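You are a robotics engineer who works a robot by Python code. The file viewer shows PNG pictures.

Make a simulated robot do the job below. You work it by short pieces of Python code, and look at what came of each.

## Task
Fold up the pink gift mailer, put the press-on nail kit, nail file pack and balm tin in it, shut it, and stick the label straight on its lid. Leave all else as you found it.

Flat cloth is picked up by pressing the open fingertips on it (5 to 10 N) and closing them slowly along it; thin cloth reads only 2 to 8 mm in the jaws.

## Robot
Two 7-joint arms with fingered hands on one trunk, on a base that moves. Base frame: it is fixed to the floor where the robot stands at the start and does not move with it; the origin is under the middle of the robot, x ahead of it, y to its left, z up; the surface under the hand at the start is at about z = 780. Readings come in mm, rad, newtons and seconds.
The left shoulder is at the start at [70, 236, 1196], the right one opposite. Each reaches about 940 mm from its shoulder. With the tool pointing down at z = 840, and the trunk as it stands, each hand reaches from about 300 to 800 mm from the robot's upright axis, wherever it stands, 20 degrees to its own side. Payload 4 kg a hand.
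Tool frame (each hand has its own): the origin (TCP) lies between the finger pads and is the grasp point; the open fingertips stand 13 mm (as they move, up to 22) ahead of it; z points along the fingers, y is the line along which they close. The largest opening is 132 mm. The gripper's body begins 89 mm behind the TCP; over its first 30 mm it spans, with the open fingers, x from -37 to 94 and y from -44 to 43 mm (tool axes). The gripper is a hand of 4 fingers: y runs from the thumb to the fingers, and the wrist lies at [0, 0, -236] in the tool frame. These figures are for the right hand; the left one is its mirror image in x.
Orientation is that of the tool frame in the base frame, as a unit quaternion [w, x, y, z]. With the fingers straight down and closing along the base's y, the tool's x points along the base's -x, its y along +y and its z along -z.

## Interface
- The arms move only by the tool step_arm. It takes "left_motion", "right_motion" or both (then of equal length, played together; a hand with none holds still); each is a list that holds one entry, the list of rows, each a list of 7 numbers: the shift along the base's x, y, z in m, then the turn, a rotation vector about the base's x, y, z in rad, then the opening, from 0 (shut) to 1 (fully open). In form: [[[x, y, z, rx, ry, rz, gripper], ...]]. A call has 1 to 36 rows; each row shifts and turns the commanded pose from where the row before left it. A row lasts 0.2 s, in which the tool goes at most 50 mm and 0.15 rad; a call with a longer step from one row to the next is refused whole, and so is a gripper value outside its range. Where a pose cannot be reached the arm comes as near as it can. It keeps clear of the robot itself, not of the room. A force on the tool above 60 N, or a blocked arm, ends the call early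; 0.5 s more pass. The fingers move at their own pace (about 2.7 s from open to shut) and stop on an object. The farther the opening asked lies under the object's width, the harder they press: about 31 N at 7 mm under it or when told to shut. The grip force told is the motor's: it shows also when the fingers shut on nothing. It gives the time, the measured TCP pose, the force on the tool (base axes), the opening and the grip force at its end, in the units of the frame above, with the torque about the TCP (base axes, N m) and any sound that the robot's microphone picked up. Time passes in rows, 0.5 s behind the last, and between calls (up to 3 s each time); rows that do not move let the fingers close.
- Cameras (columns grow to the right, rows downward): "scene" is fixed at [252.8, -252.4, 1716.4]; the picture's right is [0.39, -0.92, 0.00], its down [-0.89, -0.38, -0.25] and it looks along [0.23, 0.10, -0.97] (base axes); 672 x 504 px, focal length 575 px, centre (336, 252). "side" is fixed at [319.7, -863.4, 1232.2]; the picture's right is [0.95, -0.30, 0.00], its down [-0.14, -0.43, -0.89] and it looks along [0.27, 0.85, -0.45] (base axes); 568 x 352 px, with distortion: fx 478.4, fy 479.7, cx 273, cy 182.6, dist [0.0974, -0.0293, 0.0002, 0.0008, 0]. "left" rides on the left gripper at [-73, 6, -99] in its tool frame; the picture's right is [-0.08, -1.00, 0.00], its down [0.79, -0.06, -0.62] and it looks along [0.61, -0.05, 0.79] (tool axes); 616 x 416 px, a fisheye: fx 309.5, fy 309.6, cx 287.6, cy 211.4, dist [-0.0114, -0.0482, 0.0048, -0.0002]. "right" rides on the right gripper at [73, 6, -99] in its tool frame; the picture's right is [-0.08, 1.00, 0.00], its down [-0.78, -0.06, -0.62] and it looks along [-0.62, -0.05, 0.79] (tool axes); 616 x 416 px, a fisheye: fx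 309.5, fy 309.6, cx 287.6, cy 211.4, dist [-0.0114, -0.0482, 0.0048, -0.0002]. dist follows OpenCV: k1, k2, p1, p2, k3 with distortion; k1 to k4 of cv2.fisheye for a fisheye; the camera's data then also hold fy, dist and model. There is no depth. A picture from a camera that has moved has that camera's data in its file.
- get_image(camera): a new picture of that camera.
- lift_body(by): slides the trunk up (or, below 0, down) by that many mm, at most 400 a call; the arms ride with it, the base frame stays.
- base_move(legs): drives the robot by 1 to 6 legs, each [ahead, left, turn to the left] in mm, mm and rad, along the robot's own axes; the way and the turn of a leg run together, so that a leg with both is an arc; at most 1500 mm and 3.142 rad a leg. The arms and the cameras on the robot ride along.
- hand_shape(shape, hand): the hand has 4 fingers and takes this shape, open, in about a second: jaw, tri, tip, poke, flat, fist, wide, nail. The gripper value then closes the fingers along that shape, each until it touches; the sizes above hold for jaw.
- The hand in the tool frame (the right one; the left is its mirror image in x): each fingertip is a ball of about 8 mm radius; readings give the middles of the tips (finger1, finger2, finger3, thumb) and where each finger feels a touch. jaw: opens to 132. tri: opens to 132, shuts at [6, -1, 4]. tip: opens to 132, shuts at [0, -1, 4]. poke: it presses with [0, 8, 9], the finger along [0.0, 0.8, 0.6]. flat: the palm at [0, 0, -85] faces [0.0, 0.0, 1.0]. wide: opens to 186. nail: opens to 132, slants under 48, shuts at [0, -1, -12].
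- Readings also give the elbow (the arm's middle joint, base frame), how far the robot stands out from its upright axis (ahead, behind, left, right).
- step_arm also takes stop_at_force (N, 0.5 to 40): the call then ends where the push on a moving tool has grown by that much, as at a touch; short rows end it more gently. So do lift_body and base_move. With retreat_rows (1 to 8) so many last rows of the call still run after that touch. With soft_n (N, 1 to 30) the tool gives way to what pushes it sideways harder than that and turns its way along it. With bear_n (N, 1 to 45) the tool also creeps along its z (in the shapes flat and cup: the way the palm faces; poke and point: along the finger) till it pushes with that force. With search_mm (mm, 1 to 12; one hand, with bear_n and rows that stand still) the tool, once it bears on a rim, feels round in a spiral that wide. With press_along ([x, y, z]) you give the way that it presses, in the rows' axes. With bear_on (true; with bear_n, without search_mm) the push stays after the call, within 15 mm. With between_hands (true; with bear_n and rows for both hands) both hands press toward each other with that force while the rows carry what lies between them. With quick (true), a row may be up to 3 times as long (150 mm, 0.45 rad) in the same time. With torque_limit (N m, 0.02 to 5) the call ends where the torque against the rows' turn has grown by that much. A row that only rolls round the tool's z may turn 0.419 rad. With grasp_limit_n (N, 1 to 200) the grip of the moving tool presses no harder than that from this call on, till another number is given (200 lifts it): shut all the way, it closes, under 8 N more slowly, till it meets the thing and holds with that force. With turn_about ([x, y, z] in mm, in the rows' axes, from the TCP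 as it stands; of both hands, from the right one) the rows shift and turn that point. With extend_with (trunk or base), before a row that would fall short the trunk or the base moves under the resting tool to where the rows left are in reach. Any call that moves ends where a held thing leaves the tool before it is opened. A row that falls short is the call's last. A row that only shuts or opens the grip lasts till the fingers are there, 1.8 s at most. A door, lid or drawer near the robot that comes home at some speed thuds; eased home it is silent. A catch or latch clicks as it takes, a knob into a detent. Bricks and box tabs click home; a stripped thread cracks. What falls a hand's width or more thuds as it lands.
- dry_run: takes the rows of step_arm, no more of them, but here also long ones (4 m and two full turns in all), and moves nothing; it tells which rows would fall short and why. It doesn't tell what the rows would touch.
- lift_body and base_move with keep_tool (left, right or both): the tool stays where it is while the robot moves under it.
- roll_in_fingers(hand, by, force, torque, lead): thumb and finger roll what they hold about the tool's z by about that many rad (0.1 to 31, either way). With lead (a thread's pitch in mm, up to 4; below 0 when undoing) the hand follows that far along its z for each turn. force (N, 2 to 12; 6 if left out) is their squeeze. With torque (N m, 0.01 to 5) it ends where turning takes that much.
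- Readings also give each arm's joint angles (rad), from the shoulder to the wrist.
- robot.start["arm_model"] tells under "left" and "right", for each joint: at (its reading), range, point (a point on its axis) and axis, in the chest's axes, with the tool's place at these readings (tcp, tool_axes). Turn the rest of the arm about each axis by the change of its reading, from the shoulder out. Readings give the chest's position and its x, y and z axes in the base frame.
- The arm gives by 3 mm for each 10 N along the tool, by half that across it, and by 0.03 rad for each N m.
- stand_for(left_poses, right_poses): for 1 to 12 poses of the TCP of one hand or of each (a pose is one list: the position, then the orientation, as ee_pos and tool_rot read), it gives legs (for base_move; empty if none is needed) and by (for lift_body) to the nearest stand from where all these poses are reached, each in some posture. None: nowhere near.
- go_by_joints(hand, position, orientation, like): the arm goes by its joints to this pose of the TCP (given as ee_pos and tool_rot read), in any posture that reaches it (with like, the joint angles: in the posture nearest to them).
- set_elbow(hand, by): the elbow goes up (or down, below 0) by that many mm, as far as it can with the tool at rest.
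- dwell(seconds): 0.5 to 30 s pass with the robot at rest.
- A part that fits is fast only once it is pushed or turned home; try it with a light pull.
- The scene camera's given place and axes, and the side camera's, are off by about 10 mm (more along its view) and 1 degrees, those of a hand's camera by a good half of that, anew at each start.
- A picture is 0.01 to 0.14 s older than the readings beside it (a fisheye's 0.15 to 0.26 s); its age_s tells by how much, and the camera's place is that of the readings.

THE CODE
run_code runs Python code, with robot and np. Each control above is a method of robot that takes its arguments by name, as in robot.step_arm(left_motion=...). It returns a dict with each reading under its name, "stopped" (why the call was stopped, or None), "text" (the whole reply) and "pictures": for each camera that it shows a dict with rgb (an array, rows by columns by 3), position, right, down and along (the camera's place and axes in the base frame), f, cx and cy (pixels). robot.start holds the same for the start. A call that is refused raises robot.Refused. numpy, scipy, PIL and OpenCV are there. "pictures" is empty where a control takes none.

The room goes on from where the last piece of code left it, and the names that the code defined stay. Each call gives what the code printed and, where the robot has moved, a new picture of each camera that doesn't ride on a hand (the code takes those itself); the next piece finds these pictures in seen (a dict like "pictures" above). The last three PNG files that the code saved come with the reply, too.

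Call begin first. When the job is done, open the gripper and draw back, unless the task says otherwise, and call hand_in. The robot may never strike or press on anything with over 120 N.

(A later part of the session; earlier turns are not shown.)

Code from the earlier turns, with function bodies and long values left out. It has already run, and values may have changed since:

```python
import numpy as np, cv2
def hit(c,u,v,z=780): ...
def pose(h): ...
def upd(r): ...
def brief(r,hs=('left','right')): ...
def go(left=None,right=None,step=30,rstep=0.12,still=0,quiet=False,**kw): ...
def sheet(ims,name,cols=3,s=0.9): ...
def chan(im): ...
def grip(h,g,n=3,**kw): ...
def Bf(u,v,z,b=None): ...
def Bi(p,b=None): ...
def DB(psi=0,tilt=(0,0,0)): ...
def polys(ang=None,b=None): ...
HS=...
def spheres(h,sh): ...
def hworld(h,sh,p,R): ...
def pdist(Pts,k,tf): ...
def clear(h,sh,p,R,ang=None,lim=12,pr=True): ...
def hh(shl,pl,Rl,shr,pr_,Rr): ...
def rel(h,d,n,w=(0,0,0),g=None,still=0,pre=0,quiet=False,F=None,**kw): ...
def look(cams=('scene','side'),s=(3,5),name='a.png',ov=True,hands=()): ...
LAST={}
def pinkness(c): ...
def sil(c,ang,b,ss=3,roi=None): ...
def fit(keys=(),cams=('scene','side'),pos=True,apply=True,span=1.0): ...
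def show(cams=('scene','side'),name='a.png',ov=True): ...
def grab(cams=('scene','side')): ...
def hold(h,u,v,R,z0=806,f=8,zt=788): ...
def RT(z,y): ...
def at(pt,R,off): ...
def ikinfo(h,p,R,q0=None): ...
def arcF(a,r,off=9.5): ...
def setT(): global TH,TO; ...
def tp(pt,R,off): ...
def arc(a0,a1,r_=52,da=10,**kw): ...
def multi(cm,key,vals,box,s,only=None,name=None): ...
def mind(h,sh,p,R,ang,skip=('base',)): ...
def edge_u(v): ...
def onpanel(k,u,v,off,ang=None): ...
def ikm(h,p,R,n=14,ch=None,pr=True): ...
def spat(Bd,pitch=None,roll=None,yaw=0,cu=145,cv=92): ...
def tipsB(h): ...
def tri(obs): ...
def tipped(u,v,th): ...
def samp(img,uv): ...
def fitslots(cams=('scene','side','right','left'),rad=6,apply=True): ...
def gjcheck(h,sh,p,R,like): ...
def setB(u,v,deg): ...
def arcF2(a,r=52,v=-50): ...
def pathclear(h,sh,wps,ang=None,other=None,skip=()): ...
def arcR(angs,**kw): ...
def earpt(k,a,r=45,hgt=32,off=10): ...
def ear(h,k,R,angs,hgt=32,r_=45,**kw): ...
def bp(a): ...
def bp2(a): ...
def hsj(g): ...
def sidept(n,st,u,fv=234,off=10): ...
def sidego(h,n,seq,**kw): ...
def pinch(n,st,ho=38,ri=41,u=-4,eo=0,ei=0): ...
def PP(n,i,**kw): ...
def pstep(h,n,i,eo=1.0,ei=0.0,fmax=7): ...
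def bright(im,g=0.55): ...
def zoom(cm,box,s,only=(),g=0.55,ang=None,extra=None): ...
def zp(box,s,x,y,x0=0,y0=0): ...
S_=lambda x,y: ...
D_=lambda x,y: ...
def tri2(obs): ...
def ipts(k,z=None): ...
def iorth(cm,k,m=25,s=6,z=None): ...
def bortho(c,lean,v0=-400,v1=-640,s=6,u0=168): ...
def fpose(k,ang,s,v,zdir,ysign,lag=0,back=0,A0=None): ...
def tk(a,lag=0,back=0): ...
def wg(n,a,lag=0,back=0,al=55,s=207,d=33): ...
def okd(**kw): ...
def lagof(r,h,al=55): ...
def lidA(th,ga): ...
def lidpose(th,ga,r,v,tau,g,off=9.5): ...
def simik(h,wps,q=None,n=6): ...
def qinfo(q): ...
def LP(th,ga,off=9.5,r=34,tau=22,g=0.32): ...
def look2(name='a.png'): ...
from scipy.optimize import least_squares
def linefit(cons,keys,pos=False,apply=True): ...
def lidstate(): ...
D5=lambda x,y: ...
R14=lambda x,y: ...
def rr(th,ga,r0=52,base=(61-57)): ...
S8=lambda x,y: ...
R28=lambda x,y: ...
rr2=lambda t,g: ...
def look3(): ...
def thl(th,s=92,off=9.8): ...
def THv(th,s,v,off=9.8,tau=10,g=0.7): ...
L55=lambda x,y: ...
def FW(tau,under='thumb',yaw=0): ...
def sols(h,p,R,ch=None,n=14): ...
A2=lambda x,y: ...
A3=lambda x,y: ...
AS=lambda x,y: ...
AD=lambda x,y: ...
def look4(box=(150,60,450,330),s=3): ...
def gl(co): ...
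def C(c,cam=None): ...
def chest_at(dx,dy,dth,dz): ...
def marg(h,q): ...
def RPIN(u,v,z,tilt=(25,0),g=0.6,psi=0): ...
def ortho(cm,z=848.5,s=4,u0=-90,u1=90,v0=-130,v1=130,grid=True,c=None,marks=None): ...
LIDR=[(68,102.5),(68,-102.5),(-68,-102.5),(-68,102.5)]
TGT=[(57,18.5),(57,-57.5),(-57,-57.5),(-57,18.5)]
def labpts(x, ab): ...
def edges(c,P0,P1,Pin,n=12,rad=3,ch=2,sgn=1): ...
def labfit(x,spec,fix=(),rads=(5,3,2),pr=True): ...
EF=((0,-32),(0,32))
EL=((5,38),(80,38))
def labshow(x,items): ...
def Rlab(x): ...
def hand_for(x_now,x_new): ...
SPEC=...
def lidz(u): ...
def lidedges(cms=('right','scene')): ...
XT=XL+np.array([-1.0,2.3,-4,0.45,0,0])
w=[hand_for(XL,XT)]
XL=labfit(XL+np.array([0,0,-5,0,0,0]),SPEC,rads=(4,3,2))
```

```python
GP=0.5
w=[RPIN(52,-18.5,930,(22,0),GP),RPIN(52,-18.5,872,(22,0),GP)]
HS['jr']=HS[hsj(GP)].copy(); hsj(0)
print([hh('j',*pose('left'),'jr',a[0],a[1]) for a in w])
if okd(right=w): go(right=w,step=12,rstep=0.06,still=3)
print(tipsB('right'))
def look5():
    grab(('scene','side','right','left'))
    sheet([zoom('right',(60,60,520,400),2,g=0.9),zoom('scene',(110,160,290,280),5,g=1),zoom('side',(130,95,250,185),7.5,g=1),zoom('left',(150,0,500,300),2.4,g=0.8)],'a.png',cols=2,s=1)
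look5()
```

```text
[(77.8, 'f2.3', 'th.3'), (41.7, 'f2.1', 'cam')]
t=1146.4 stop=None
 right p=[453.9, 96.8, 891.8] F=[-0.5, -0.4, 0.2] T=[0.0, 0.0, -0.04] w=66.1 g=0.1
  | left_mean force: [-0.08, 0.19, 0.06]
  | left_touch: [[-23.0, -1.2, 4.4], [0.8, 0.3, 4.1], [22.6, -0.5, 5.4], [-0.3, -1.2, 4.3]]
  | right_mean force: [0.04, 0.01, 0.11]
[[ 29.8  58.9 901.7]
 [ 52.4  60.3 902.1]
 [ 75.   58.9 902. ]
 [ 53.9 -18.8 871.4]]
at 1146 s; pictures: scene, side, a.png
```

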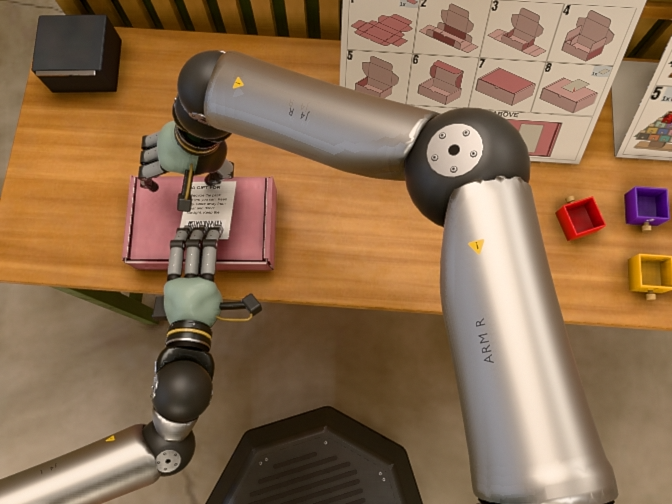

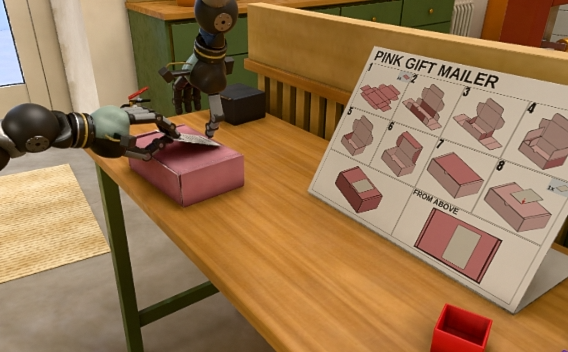

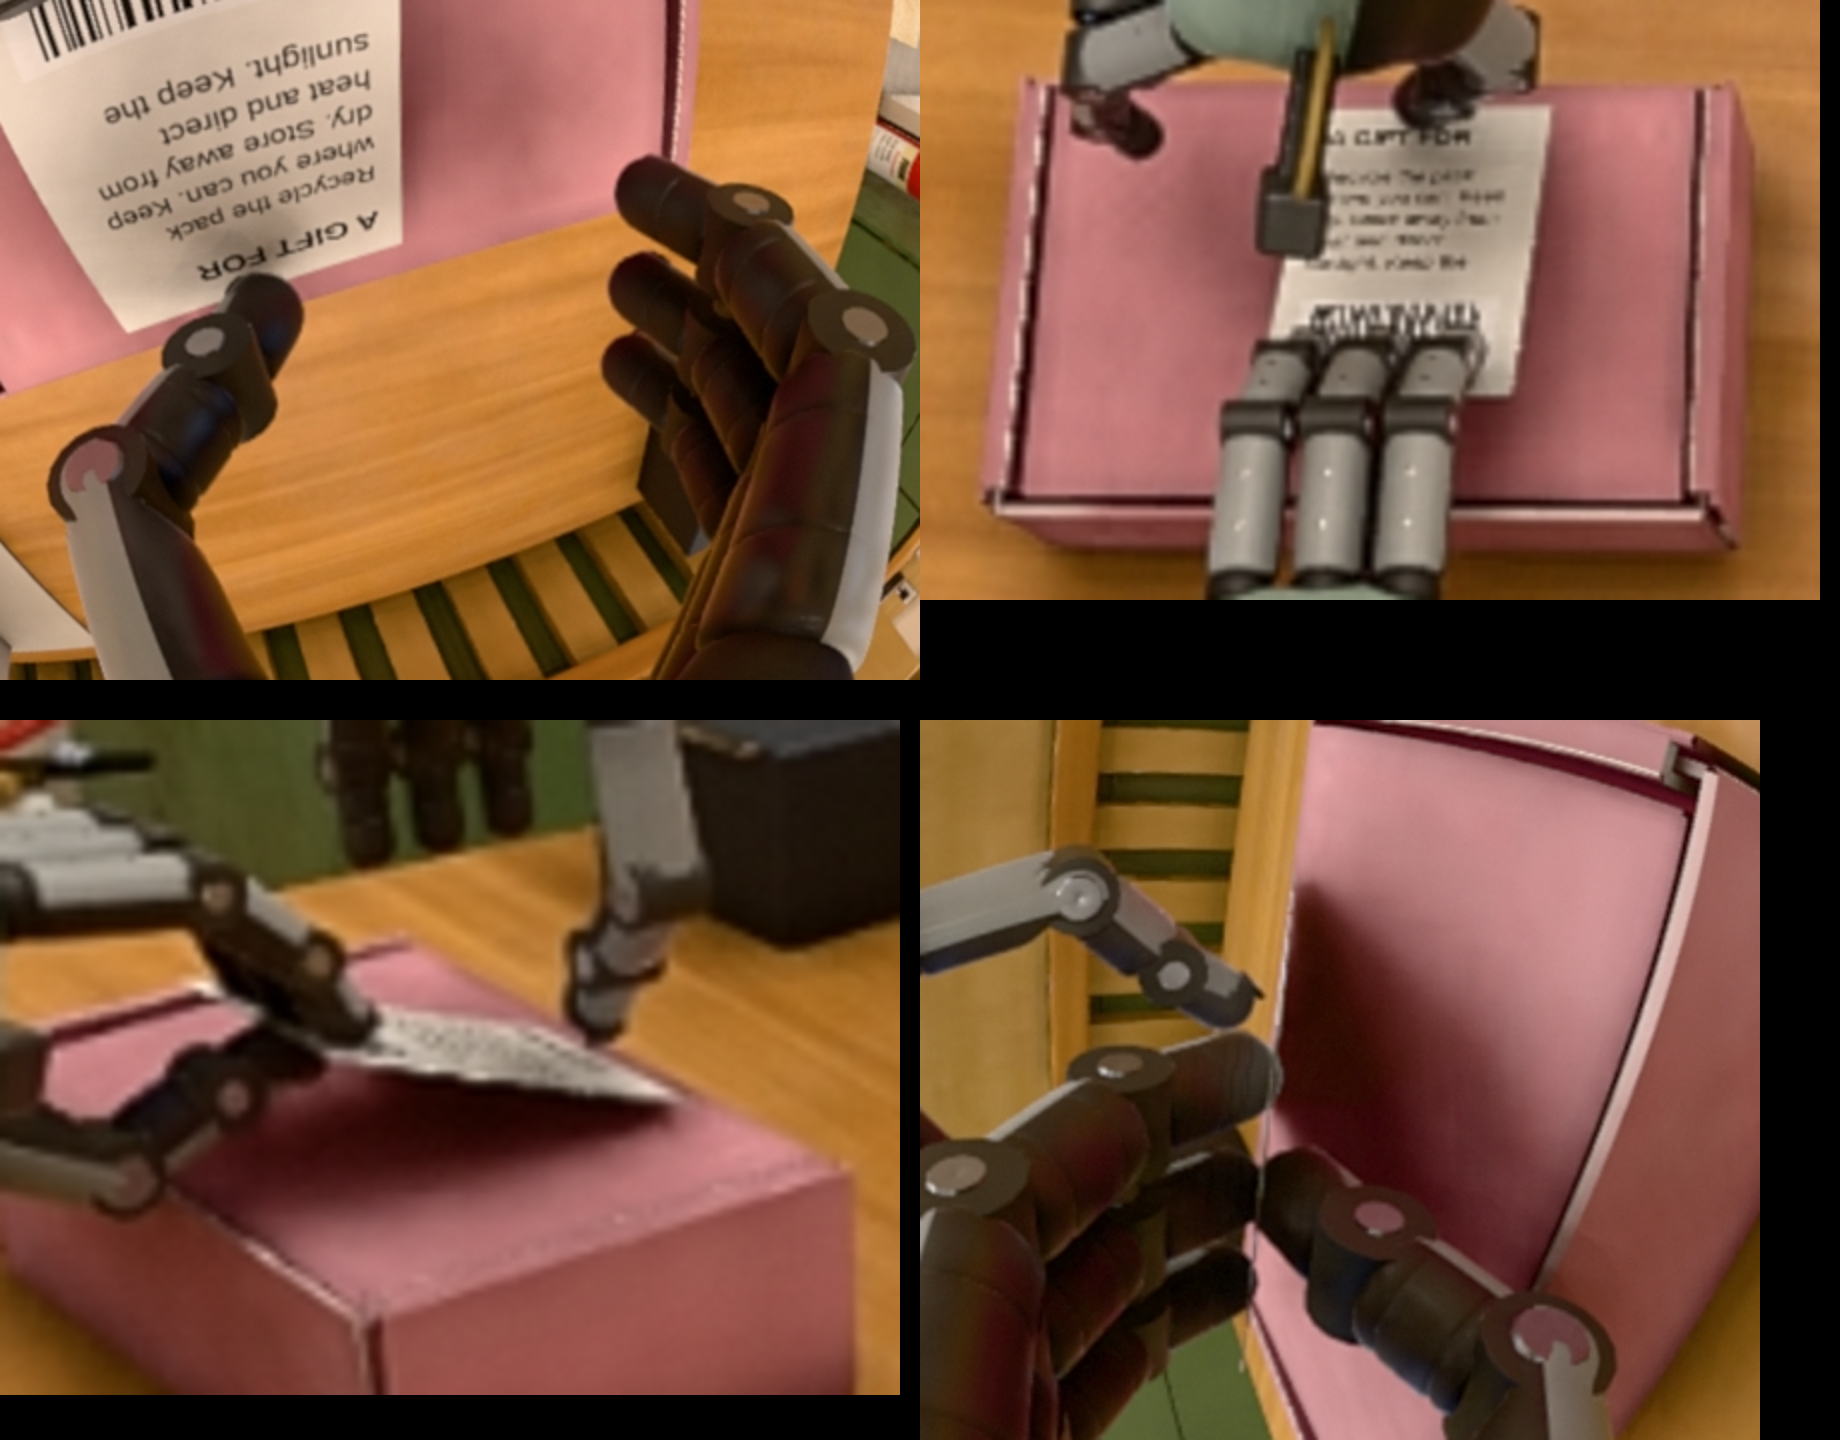

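```python
rel('right',(-4,0,-3),2,still=1,quiet=True)
rel('right',(0,0,-9),9,still=0,stop_at_force=2.5)
r=upd(robot.step_arm(right_motion=[[[0,0,0,0,0,0,GP]]*6],bear_n=2.5,bear_on=True,press_along=[0,0,-1])); brief(r)
print(tipsB('right'))
look5()
XL=labfit(XL,[s_ for s_ in SPEC if s_[1]!=EF and not(s_[0]=='scene' and s_[1]==EL)]+[('right',((0,-35),(0,-18)),1),('right',((0,16),(0,35)),1)],rads=(4,3,2))
```

```text
t=1148.6 stop=stopped in row 4 (right hand): the force on the tool changed by as much as was asked; the commanded pose now lies on the row's line, as far along as the tool got
 right p=[450.5, 94.2, 887.2] F=[-0.2, -0.2, 0.8] T=[-0.02, -0.02, 0.0] w=65.5 g=0.0
  | left_touch: [[-23.2, -0.4, 4.1], [0.0, -0.4, 3.8], [22.4, -0.3, 5.5], [0.0, -0.5, 3.7]]
  | right_touch: [-, -, -, [6.0, -47.6, 14.8]]
  | stopped in row 4 (right hand): the force on the tool changed by as much as was asked; the commanded pose now lies on the row's line, as far along as the tool got
   B: [ 48.8  18.7 887.2]
t=1149.9 stop=None
 left p=[379.2, 24.0, 891.2] F=[0.4, 0.1, -0.2] T=[0.04, 0.02, 0.0] w=0.0 g=10.5
 right p=[450.2, 93.9, 886.7] F=[1.4, 0.1, 2.3] T=[-0.09, 0.02, 0.02] w=65.5 g=0.0
  | left_mean force: [-0.37, 0.11, -0.31]
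  | left_touch: [[-23.2, -1.0, 4.5], [-0.2, -0.8, 3.2], [22.4, -0.1, 4.9], [-0.6, -1.6, 3.8]]
  | right_mean force: [0.59, 0.27, 1.6]
  | right_still pressing with: 2.5
  | right_touch: [-, -, -, [6.0, -47.0, 13.3]]
[[ 25.3  57.6 896.6]
 [ 47.9  59.  896.9]
 [ 70.5  57.7 896.8]
 [ 49.1 -20.1 868.8]]
label far edge u,v,z, yaw, slope, roll [ 57.09 -19.23 850.86   0.35  20.54   1.1 ]
   [('right', 9, -0.5, 0.3), ('right', 12, 0.2, 0.1), ('scene', 12, 0.2, 0.4), ('side', 10, 0.3, 0.4), ('side', 12, 0.5, 0.3), ('right', 10, -0.1, 0.5), ('right', 12, 0.1, 0.1)]
at 1150 s; pictures: scene, side, a.png
```

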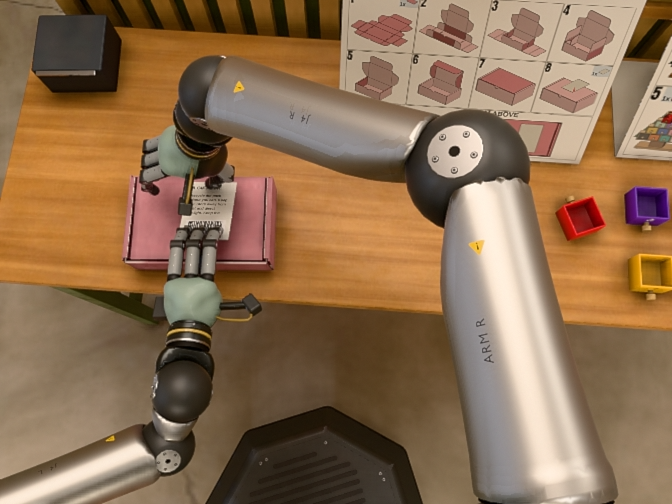

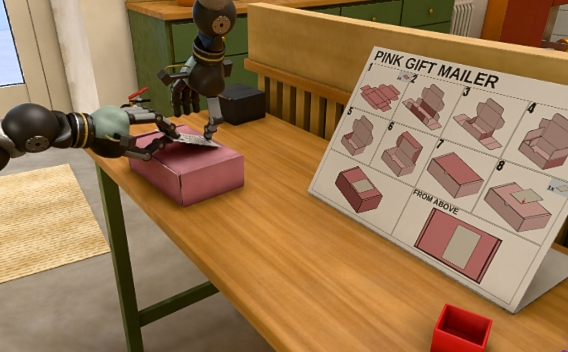

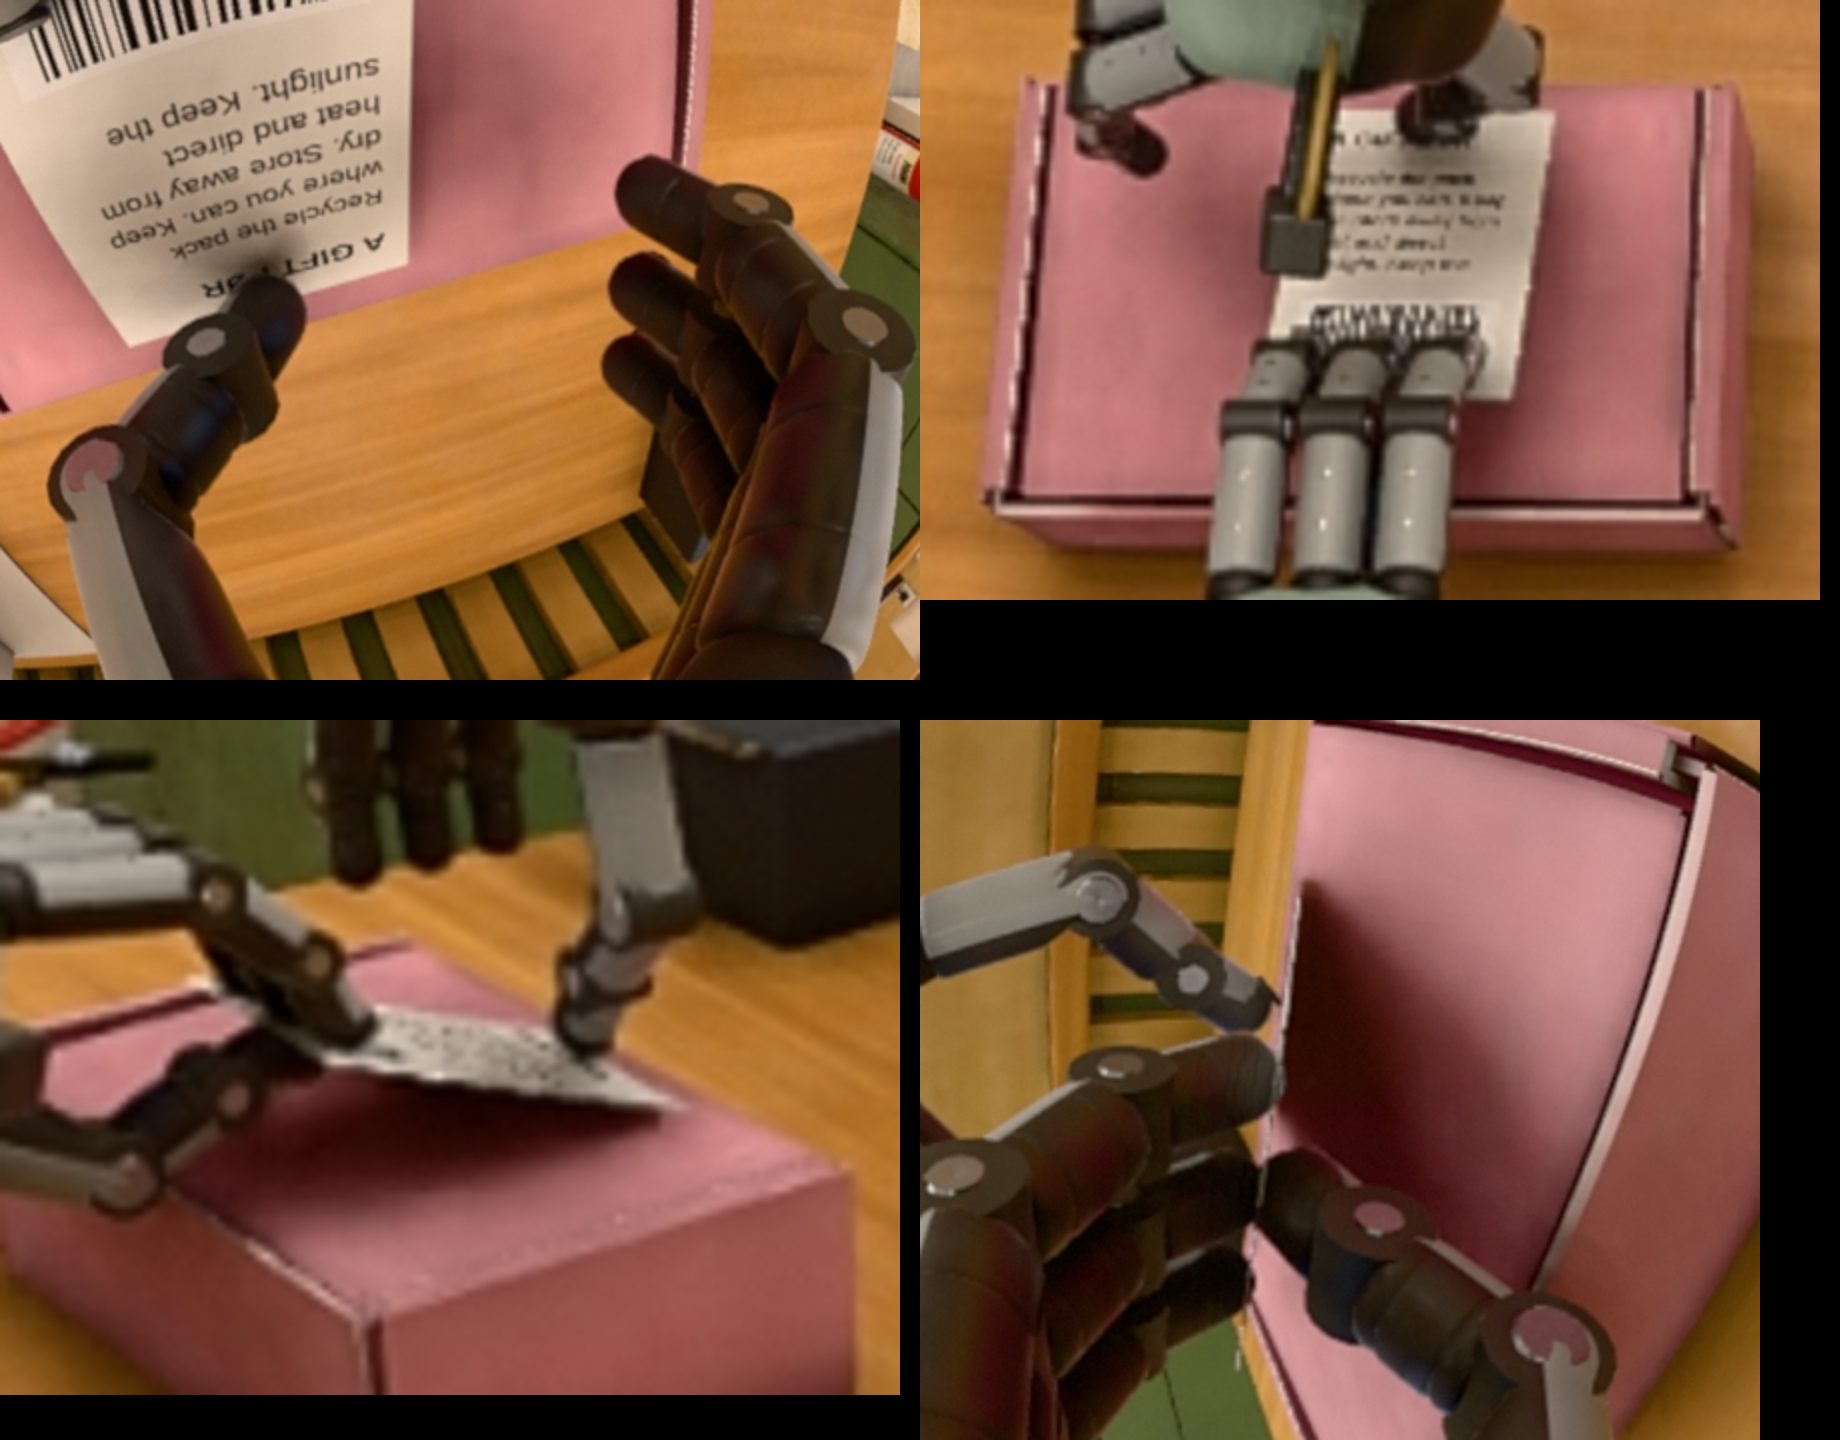

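```python
r=grip('left',0.06,n=3); brief(r); print(tipsB('left'))
print(clear('left',hsj(0.06),*pose('left'),lim=15,pr=False))
look5()
```

```text
t=1151.8 stop=None
 left p=[379.2, 23.9, 891.3] F=[-0.4, -1.1, -0.8] T=[0.0, -0.06, 0.01] w=7.0 g=0.0
 right p=[451.2, 92.6, 886.7] F=[-0.3, 0.5, 3.4] T=[-0.14, -0.04, 0.0] w=66.2 g=0.0
  | left_mean force: [-0.34, -0.07, -0.36]
  | left_touch: [-, -, -, [-0.6, -4.3, 4.2]]
  | right_mean force: [0.6, 0.31, 2.63]
  | right_still pressing with: 2.5
  | right_touch: [-, -, -, [6.6, -48.3, 14.3]]
[[-36.1 -41.6 899.6]
 [-36.  -18.9 899. ]
 [-36.2   3.7 900.1]
 [-44.7 -20.  877.1]]
{'F': (6.1, 'th.2'), 'lid': (12.6, 'th.2'), 'tuck': (12.6, 'th.2')}
at 1152 s; pictures: scene, side, a.png
```

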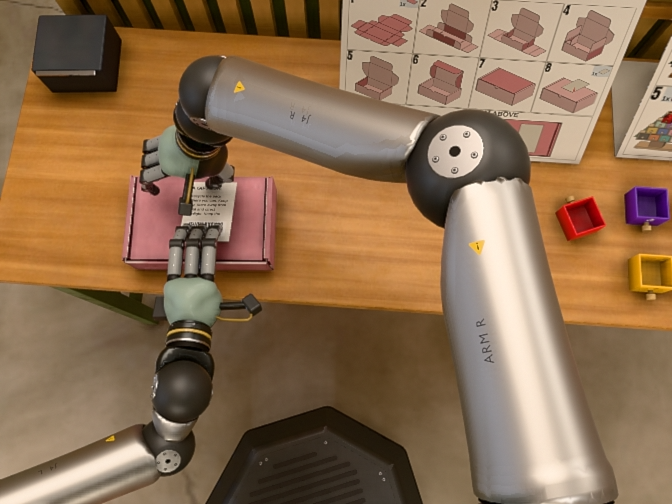

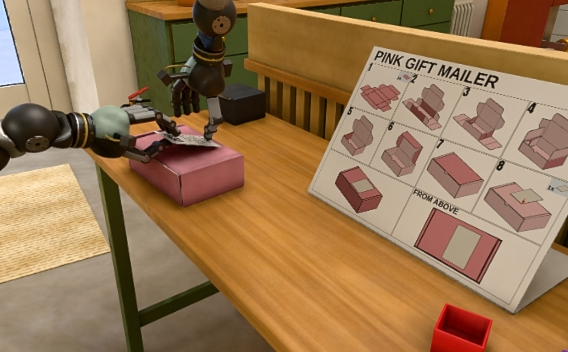

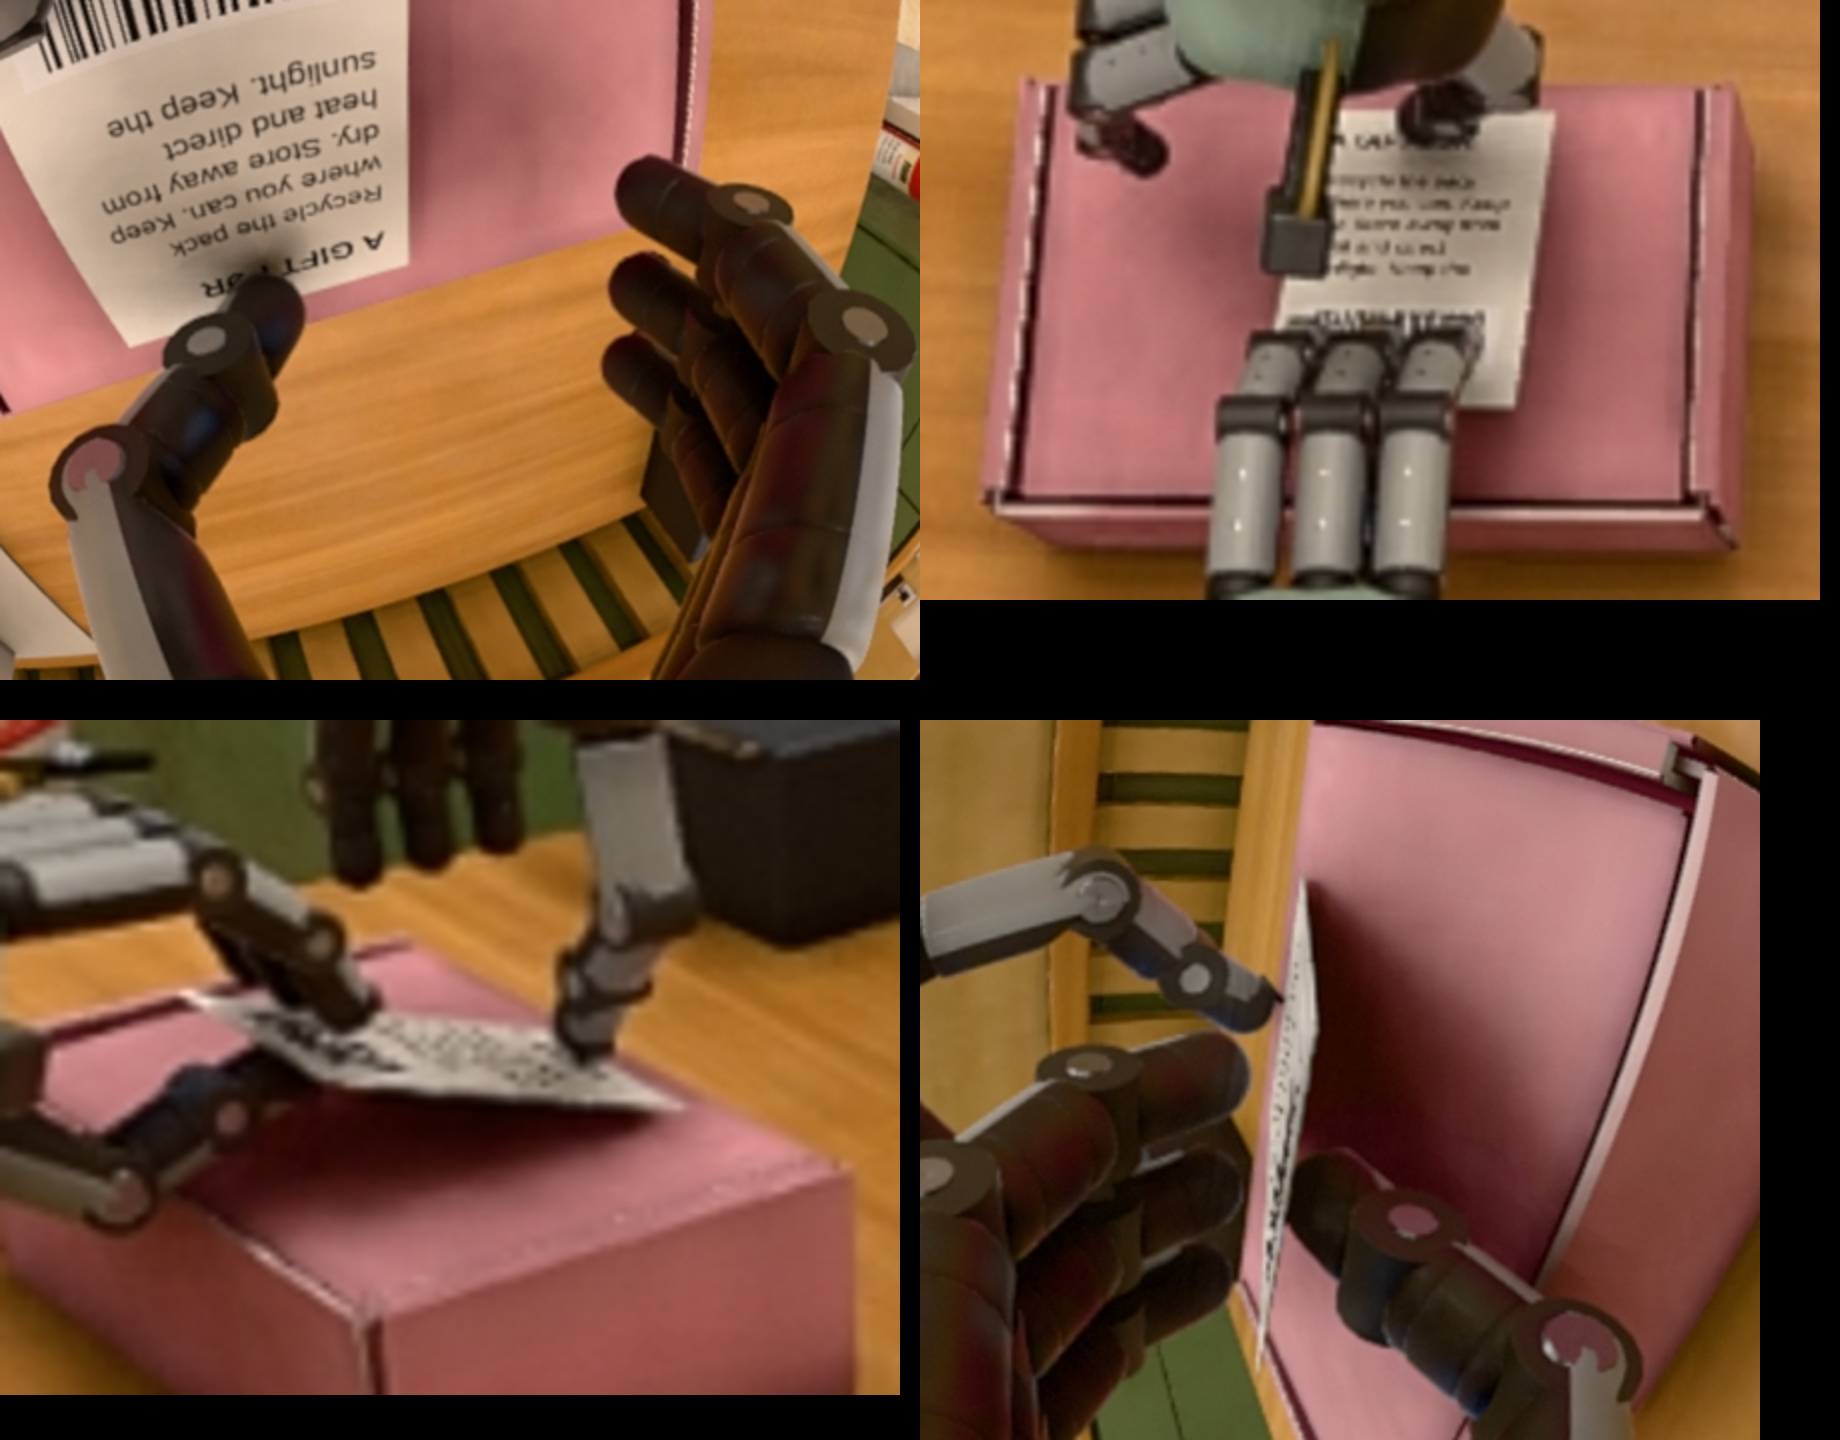

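```python
p,R=pose('left'); b=Bi(p)
w=[(Bf(b[0]-8,b[1],b[2]-3),R),(Bf(b[0]-18,b[1],b[2]-6),R),(Bf(b[0]-32,b[1],b[2]-6),R)]
pathclear('left',hsj(0.06),w)
if okd(left=w): r=go(left=w,step=1.1,still=4); brief(r,('right',))
print(tipsB('left'),tipsB('right'))
look5()
```

```text
[((5.9, 'F', 'th.2'), None), ((6.7, 'F', 'th.2'), None), ((7.9, 'F', 'th.2'), None)]
t=1159.0 stop=None
 left p=[351.2, 11.7, 882.7] F=[0.7, -0.1, 0.1] T=[0.0, 0.03, -0.05] w=7.7 g=0.0
  | left_mean force: [-0.15, 0.06, 0.08]
  | right_mean force: [0.04, -0.36, 2.73]
  | right_still pressing with: 2.5
  | right_touch: [-, -, -, [-5.5, -46.8, 13.7]]
t=1159.0 stop=None
 right p=[449.8, 93.0, 881.4] F=[0.0, -1.1, 2.8] T=[-0.15, -0.01, -0.03] w=65.2 g=0.1
  | left_mean force: [-0.15, 0.06, 0.08]
  | right_mean force: [0.04, -0.36, 2.73]
  | right_still pressing with: 2.5
  | right_touch: [-, -, -, [-5.5, -46.8, 13.7]]
[[-66.2 -41.6 892.4]
 [-66.7 -19.6 892.9]
 [-66.8   3.6 892.3]
 [-75.2 -20.6 868.5]] [[ 24.7  57.  891.2]
 [ 47.3  58.4 891.5]
 [ 69.9  57.  891.4]
 [ 48.3 -19.8 861.8]]
at 1159 s; pictures: scene, side, a.png
```

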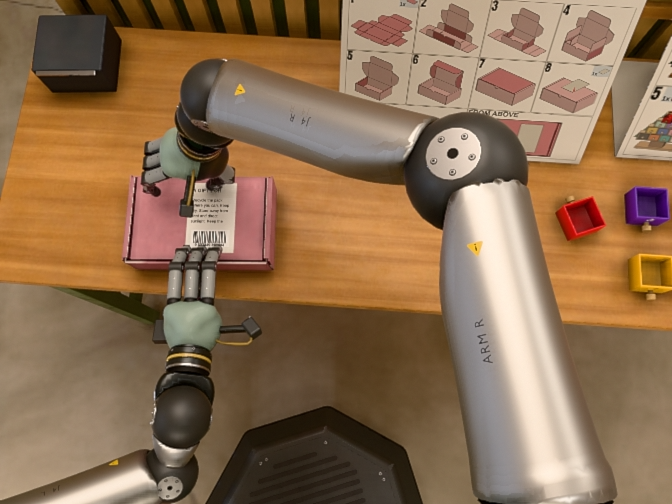

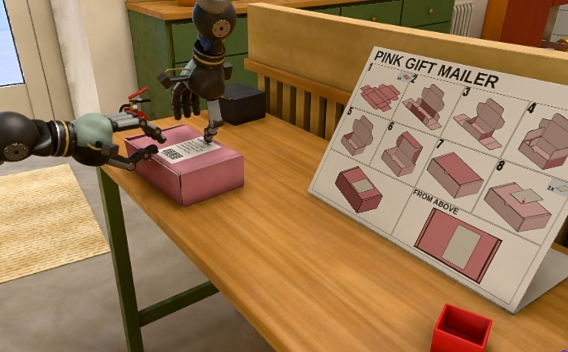

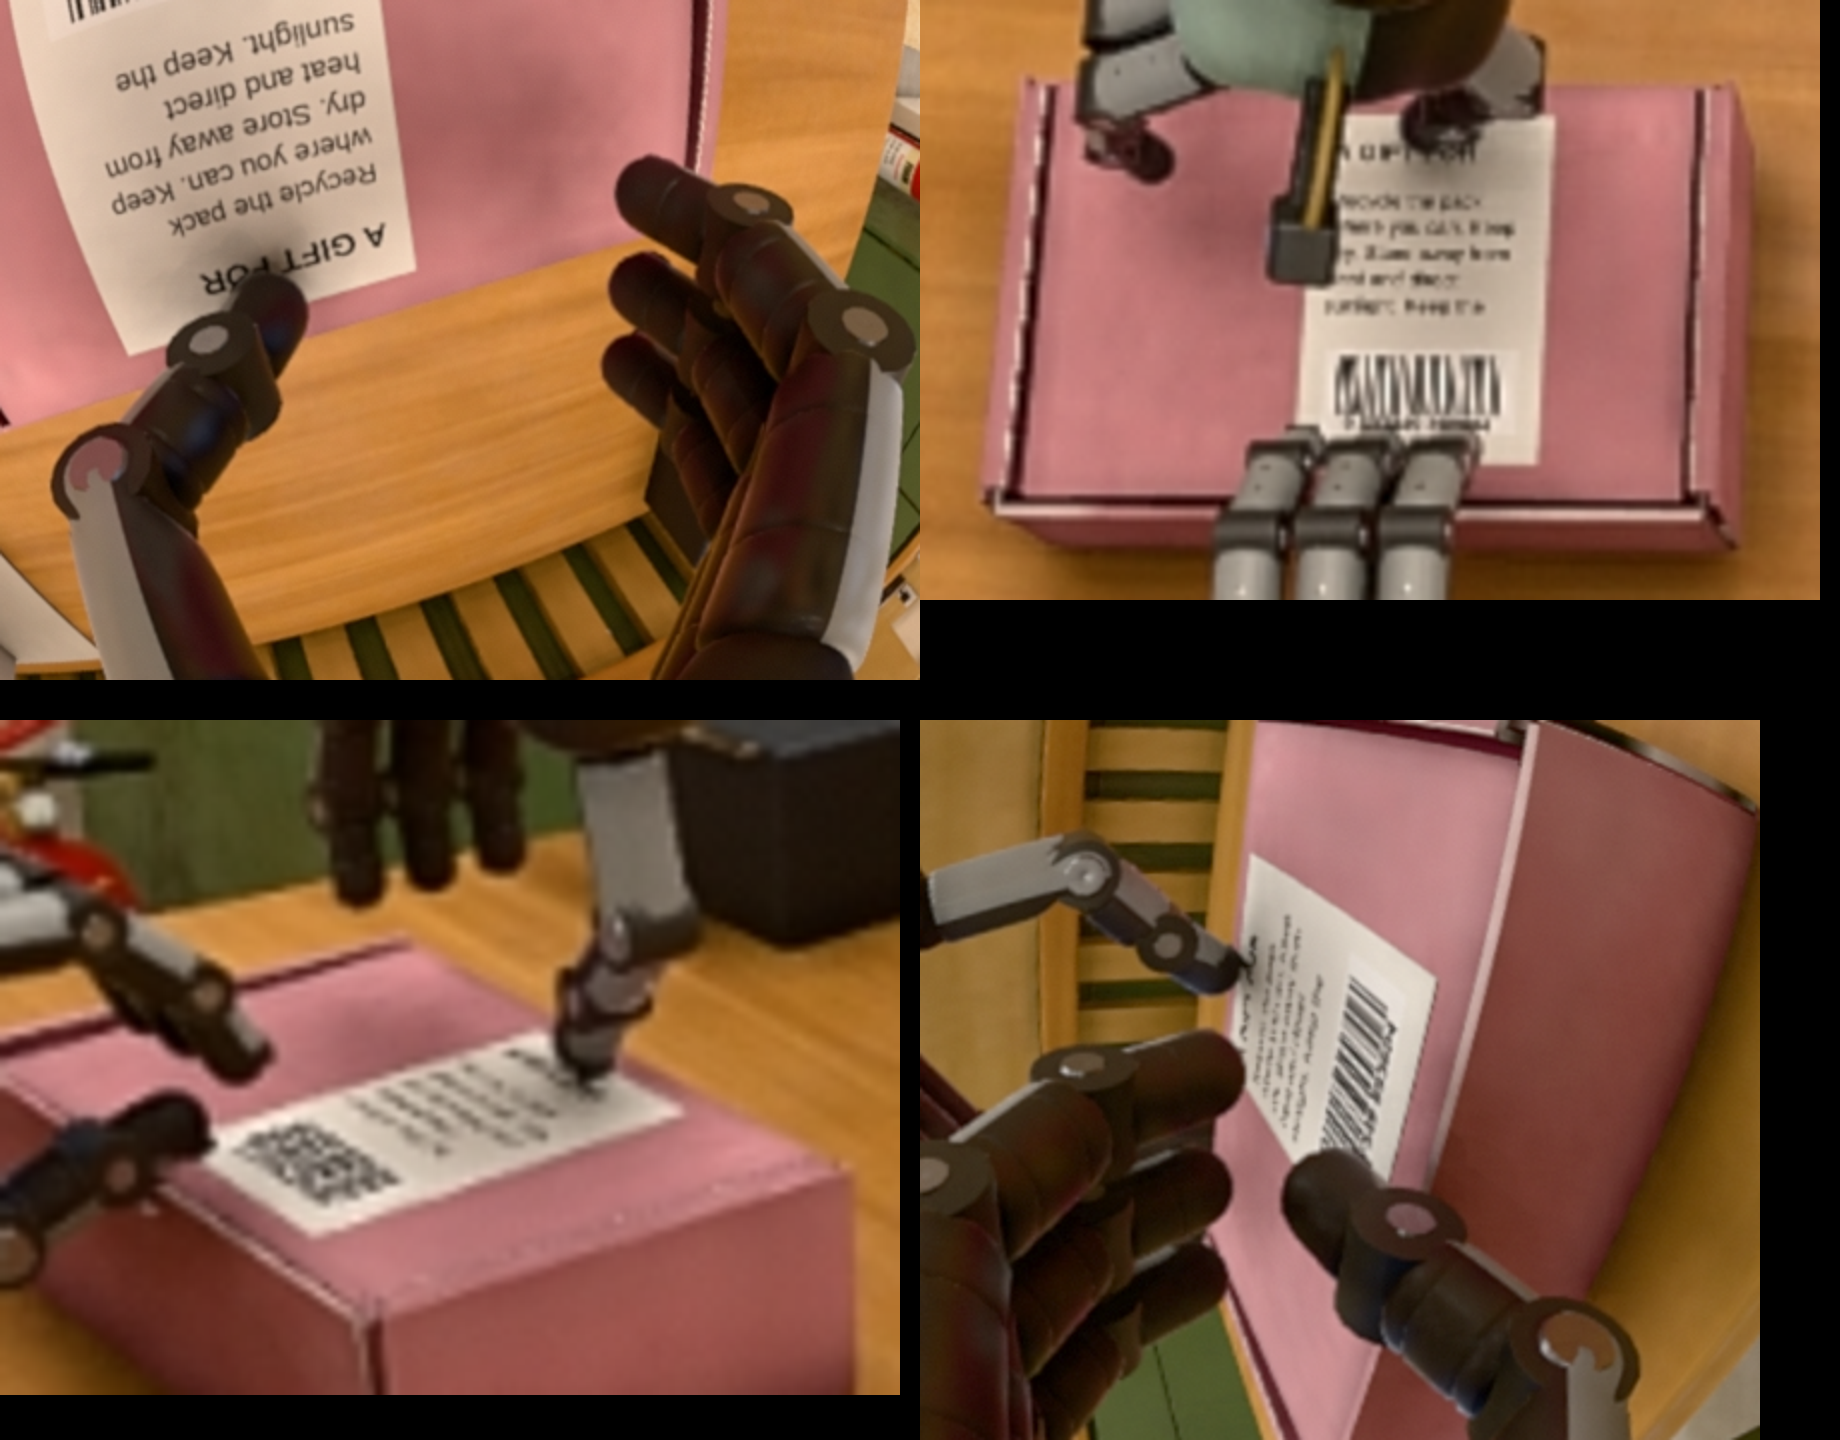

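```python
p,R=pose('left'); b=Bi(p)
w=[(Bf(b[0]-15,b[1],b[2]+25),R),(Bf(-90,120,960),FW(20,'thumb',8)),(Bf(-110,230,990),FW(25,'thumb',15))]
if okd(left=w): go(left=w,step=15,rstep=0.05,quiet=True)
rel('right',(0,0,20),5,quiet=True)
w=[(Bf(0,-20,965),DB(0),1.0)]
if okd(right=w): go(right=w,step=15,rstep=0.06,still=3)
grab(('scene','side','right'))
SPEC2=[(cm,e,1) for cm in ('right','scene') for e in (((0,-32),(0,32)),((114,-32),(114,32)),((5,38),(108,38)),((5,-38),(108,-38)))]
XL=np.array([56,-19,850.3,0,-2.7,0.])
for cm in ('right','scene'):
    print(cm,end=' '); labfit(XL,[s_ for s_ in SPEC2 if s_[0]==cm],fix=(2,4,5),rads=(5,3,2))
lidedges()
sheet([ortho('right',s=6,marks=[(LIDR,(0,255,0)),(TGT,(0,0,255))])],'a.png',cols=1,s=1)
```

```text
t=1167.0 stop=None
 right p=[419.5, 40.5, 965.0] F=[0.4, -0.2, 0.0] T=[-0.01, -0.02, -0.01] w=131.7 g=0.1
  | left_mean force: [-0.21, 0.0, -0.14]
  | right_mean force: [-0.02, -0.22, 0.11]
right label far edge u,v,z, yaw, slope, roll [ 54.67 -18.61 850.3   -0.3   -2.7    0.  ]
   [('right', 12, -0.3, 0.2), ('right', 12, 0.2, 0.1), ('right', 12, -0.4, 0.2), ('right', 12, 0.4, 0.2)]
scene label far edge u,v,z, yaw, slope, roll [ 55.02 -19.8  850.3   -0.49  -2.7    0.  ]
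   [('scene', 6, -0.2, 0.8), ('scene', 12, 0.1, 0.2), ('scene', 12, -0.3, 0.3), ('scene', 10, 0.3, 0.2)]
right (offset, yaw, n) {'back': (65.6, -0.12, 30), 'L': (105.1, -0.33, 14), 'R': (-101.6, 0.2, 30)}
scene (offset, yaw, n) {'back': (65.7, 0.13, 7), 'front': (-69.6, -0.2, 29), 'L': (103.9, -0.15, 18), 'R': (-102.5, -0.26, 29)}
at 1167 s; pictures: scene, side, a.png
```

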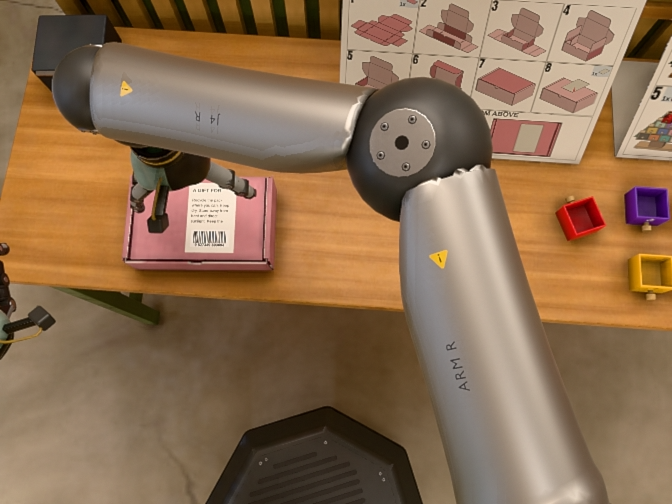

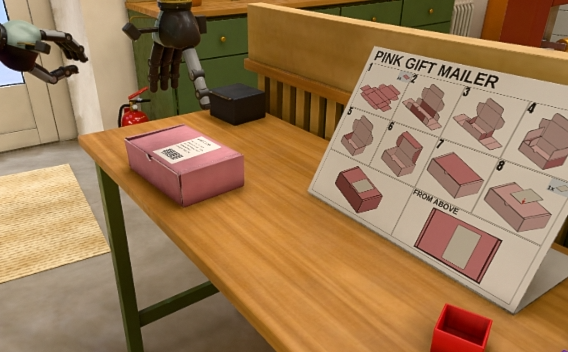

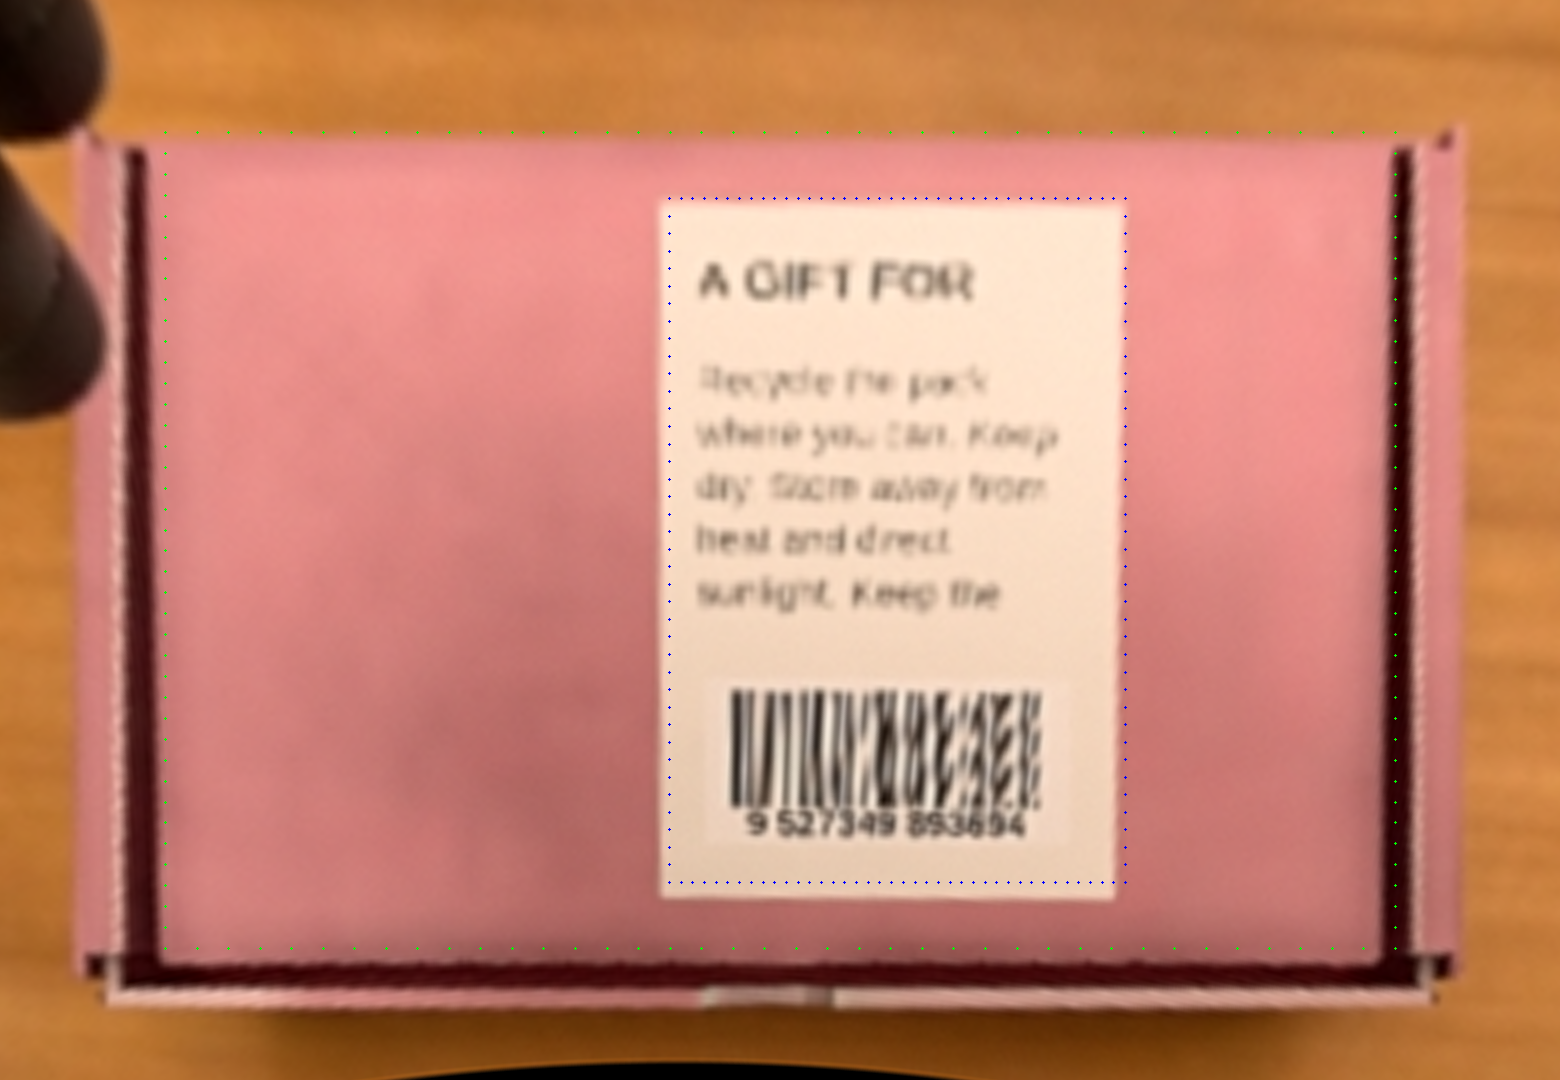

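```python
RP=DB(0,(0,-np.radians(2.7),0))
def press4(u,g,F=9,v=-18.5):
    z=lidz(u)+15
    w=[(Bf(u,v,z+18),RP,g),(Bf(u,v,z+6),RP,g)]
    if not okd(right=w): return
    go(right=w[:1],step=15,still=4,quiet=True); go(right=w[1:],step=6,quiet=True)
    r=rel('right',(0,0,-12),8,stop_at_force=3,quiet=True)
    r=upd(robot.step_arm(right_motion=[[[0,0,0,0,0,0,g]]*12],bear_n=F,press_along=[0,0,-1])); brief(r,('right',)); print(tipsB('right'))
    rel('right',(0,0,18),4,quiet=True)
press4(22,0.3)
look5()
```

```text
t=1172.0 stop=stopped in row 5 (right hand): the force on the tool changed by as much as was asked; the commanded pose now lies on the row's line, as far along as the tool got
 right p=[439.8, 51.0, 863.8] F=[-0.6, 0.4, 0.6] T=[0.03, 0.02, 0.02] w=40.3 g=0.0
  | right_touch: [[27.6, 26.9, 14.3], -, -, -]
  | stopped in row 5 (right hand): the force on the tool changed by as much as was asked; the commanded pose now lies on the row's line, as far along as the tool got
   B: [ 22.4 -17.2 863.8]
t=1174.7 stop=None
 right p=[439.9, 50.7, 863.4] F=[-1.3, -0.3, 6.9] T=[0.02, 0.16, 0.0] w=40.3 g=0.0
  | left_mean force: [0.09, -0.16, 0.01]
  | right_mean force: [-0.64, -0.54, 8.55]
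  | right_touch: [[26.5, 26.9, 13.8], -, -, [3.5, -32.9, 14.4]]
[[ -0.2   9.8 857.4]
 [ 22.4  11.  858.5]
 [ 45.5   9.4 859.8]
 [ 22.3 -46.6 859.9]]
at 1176 s; pictures: scene, side, a.png
```

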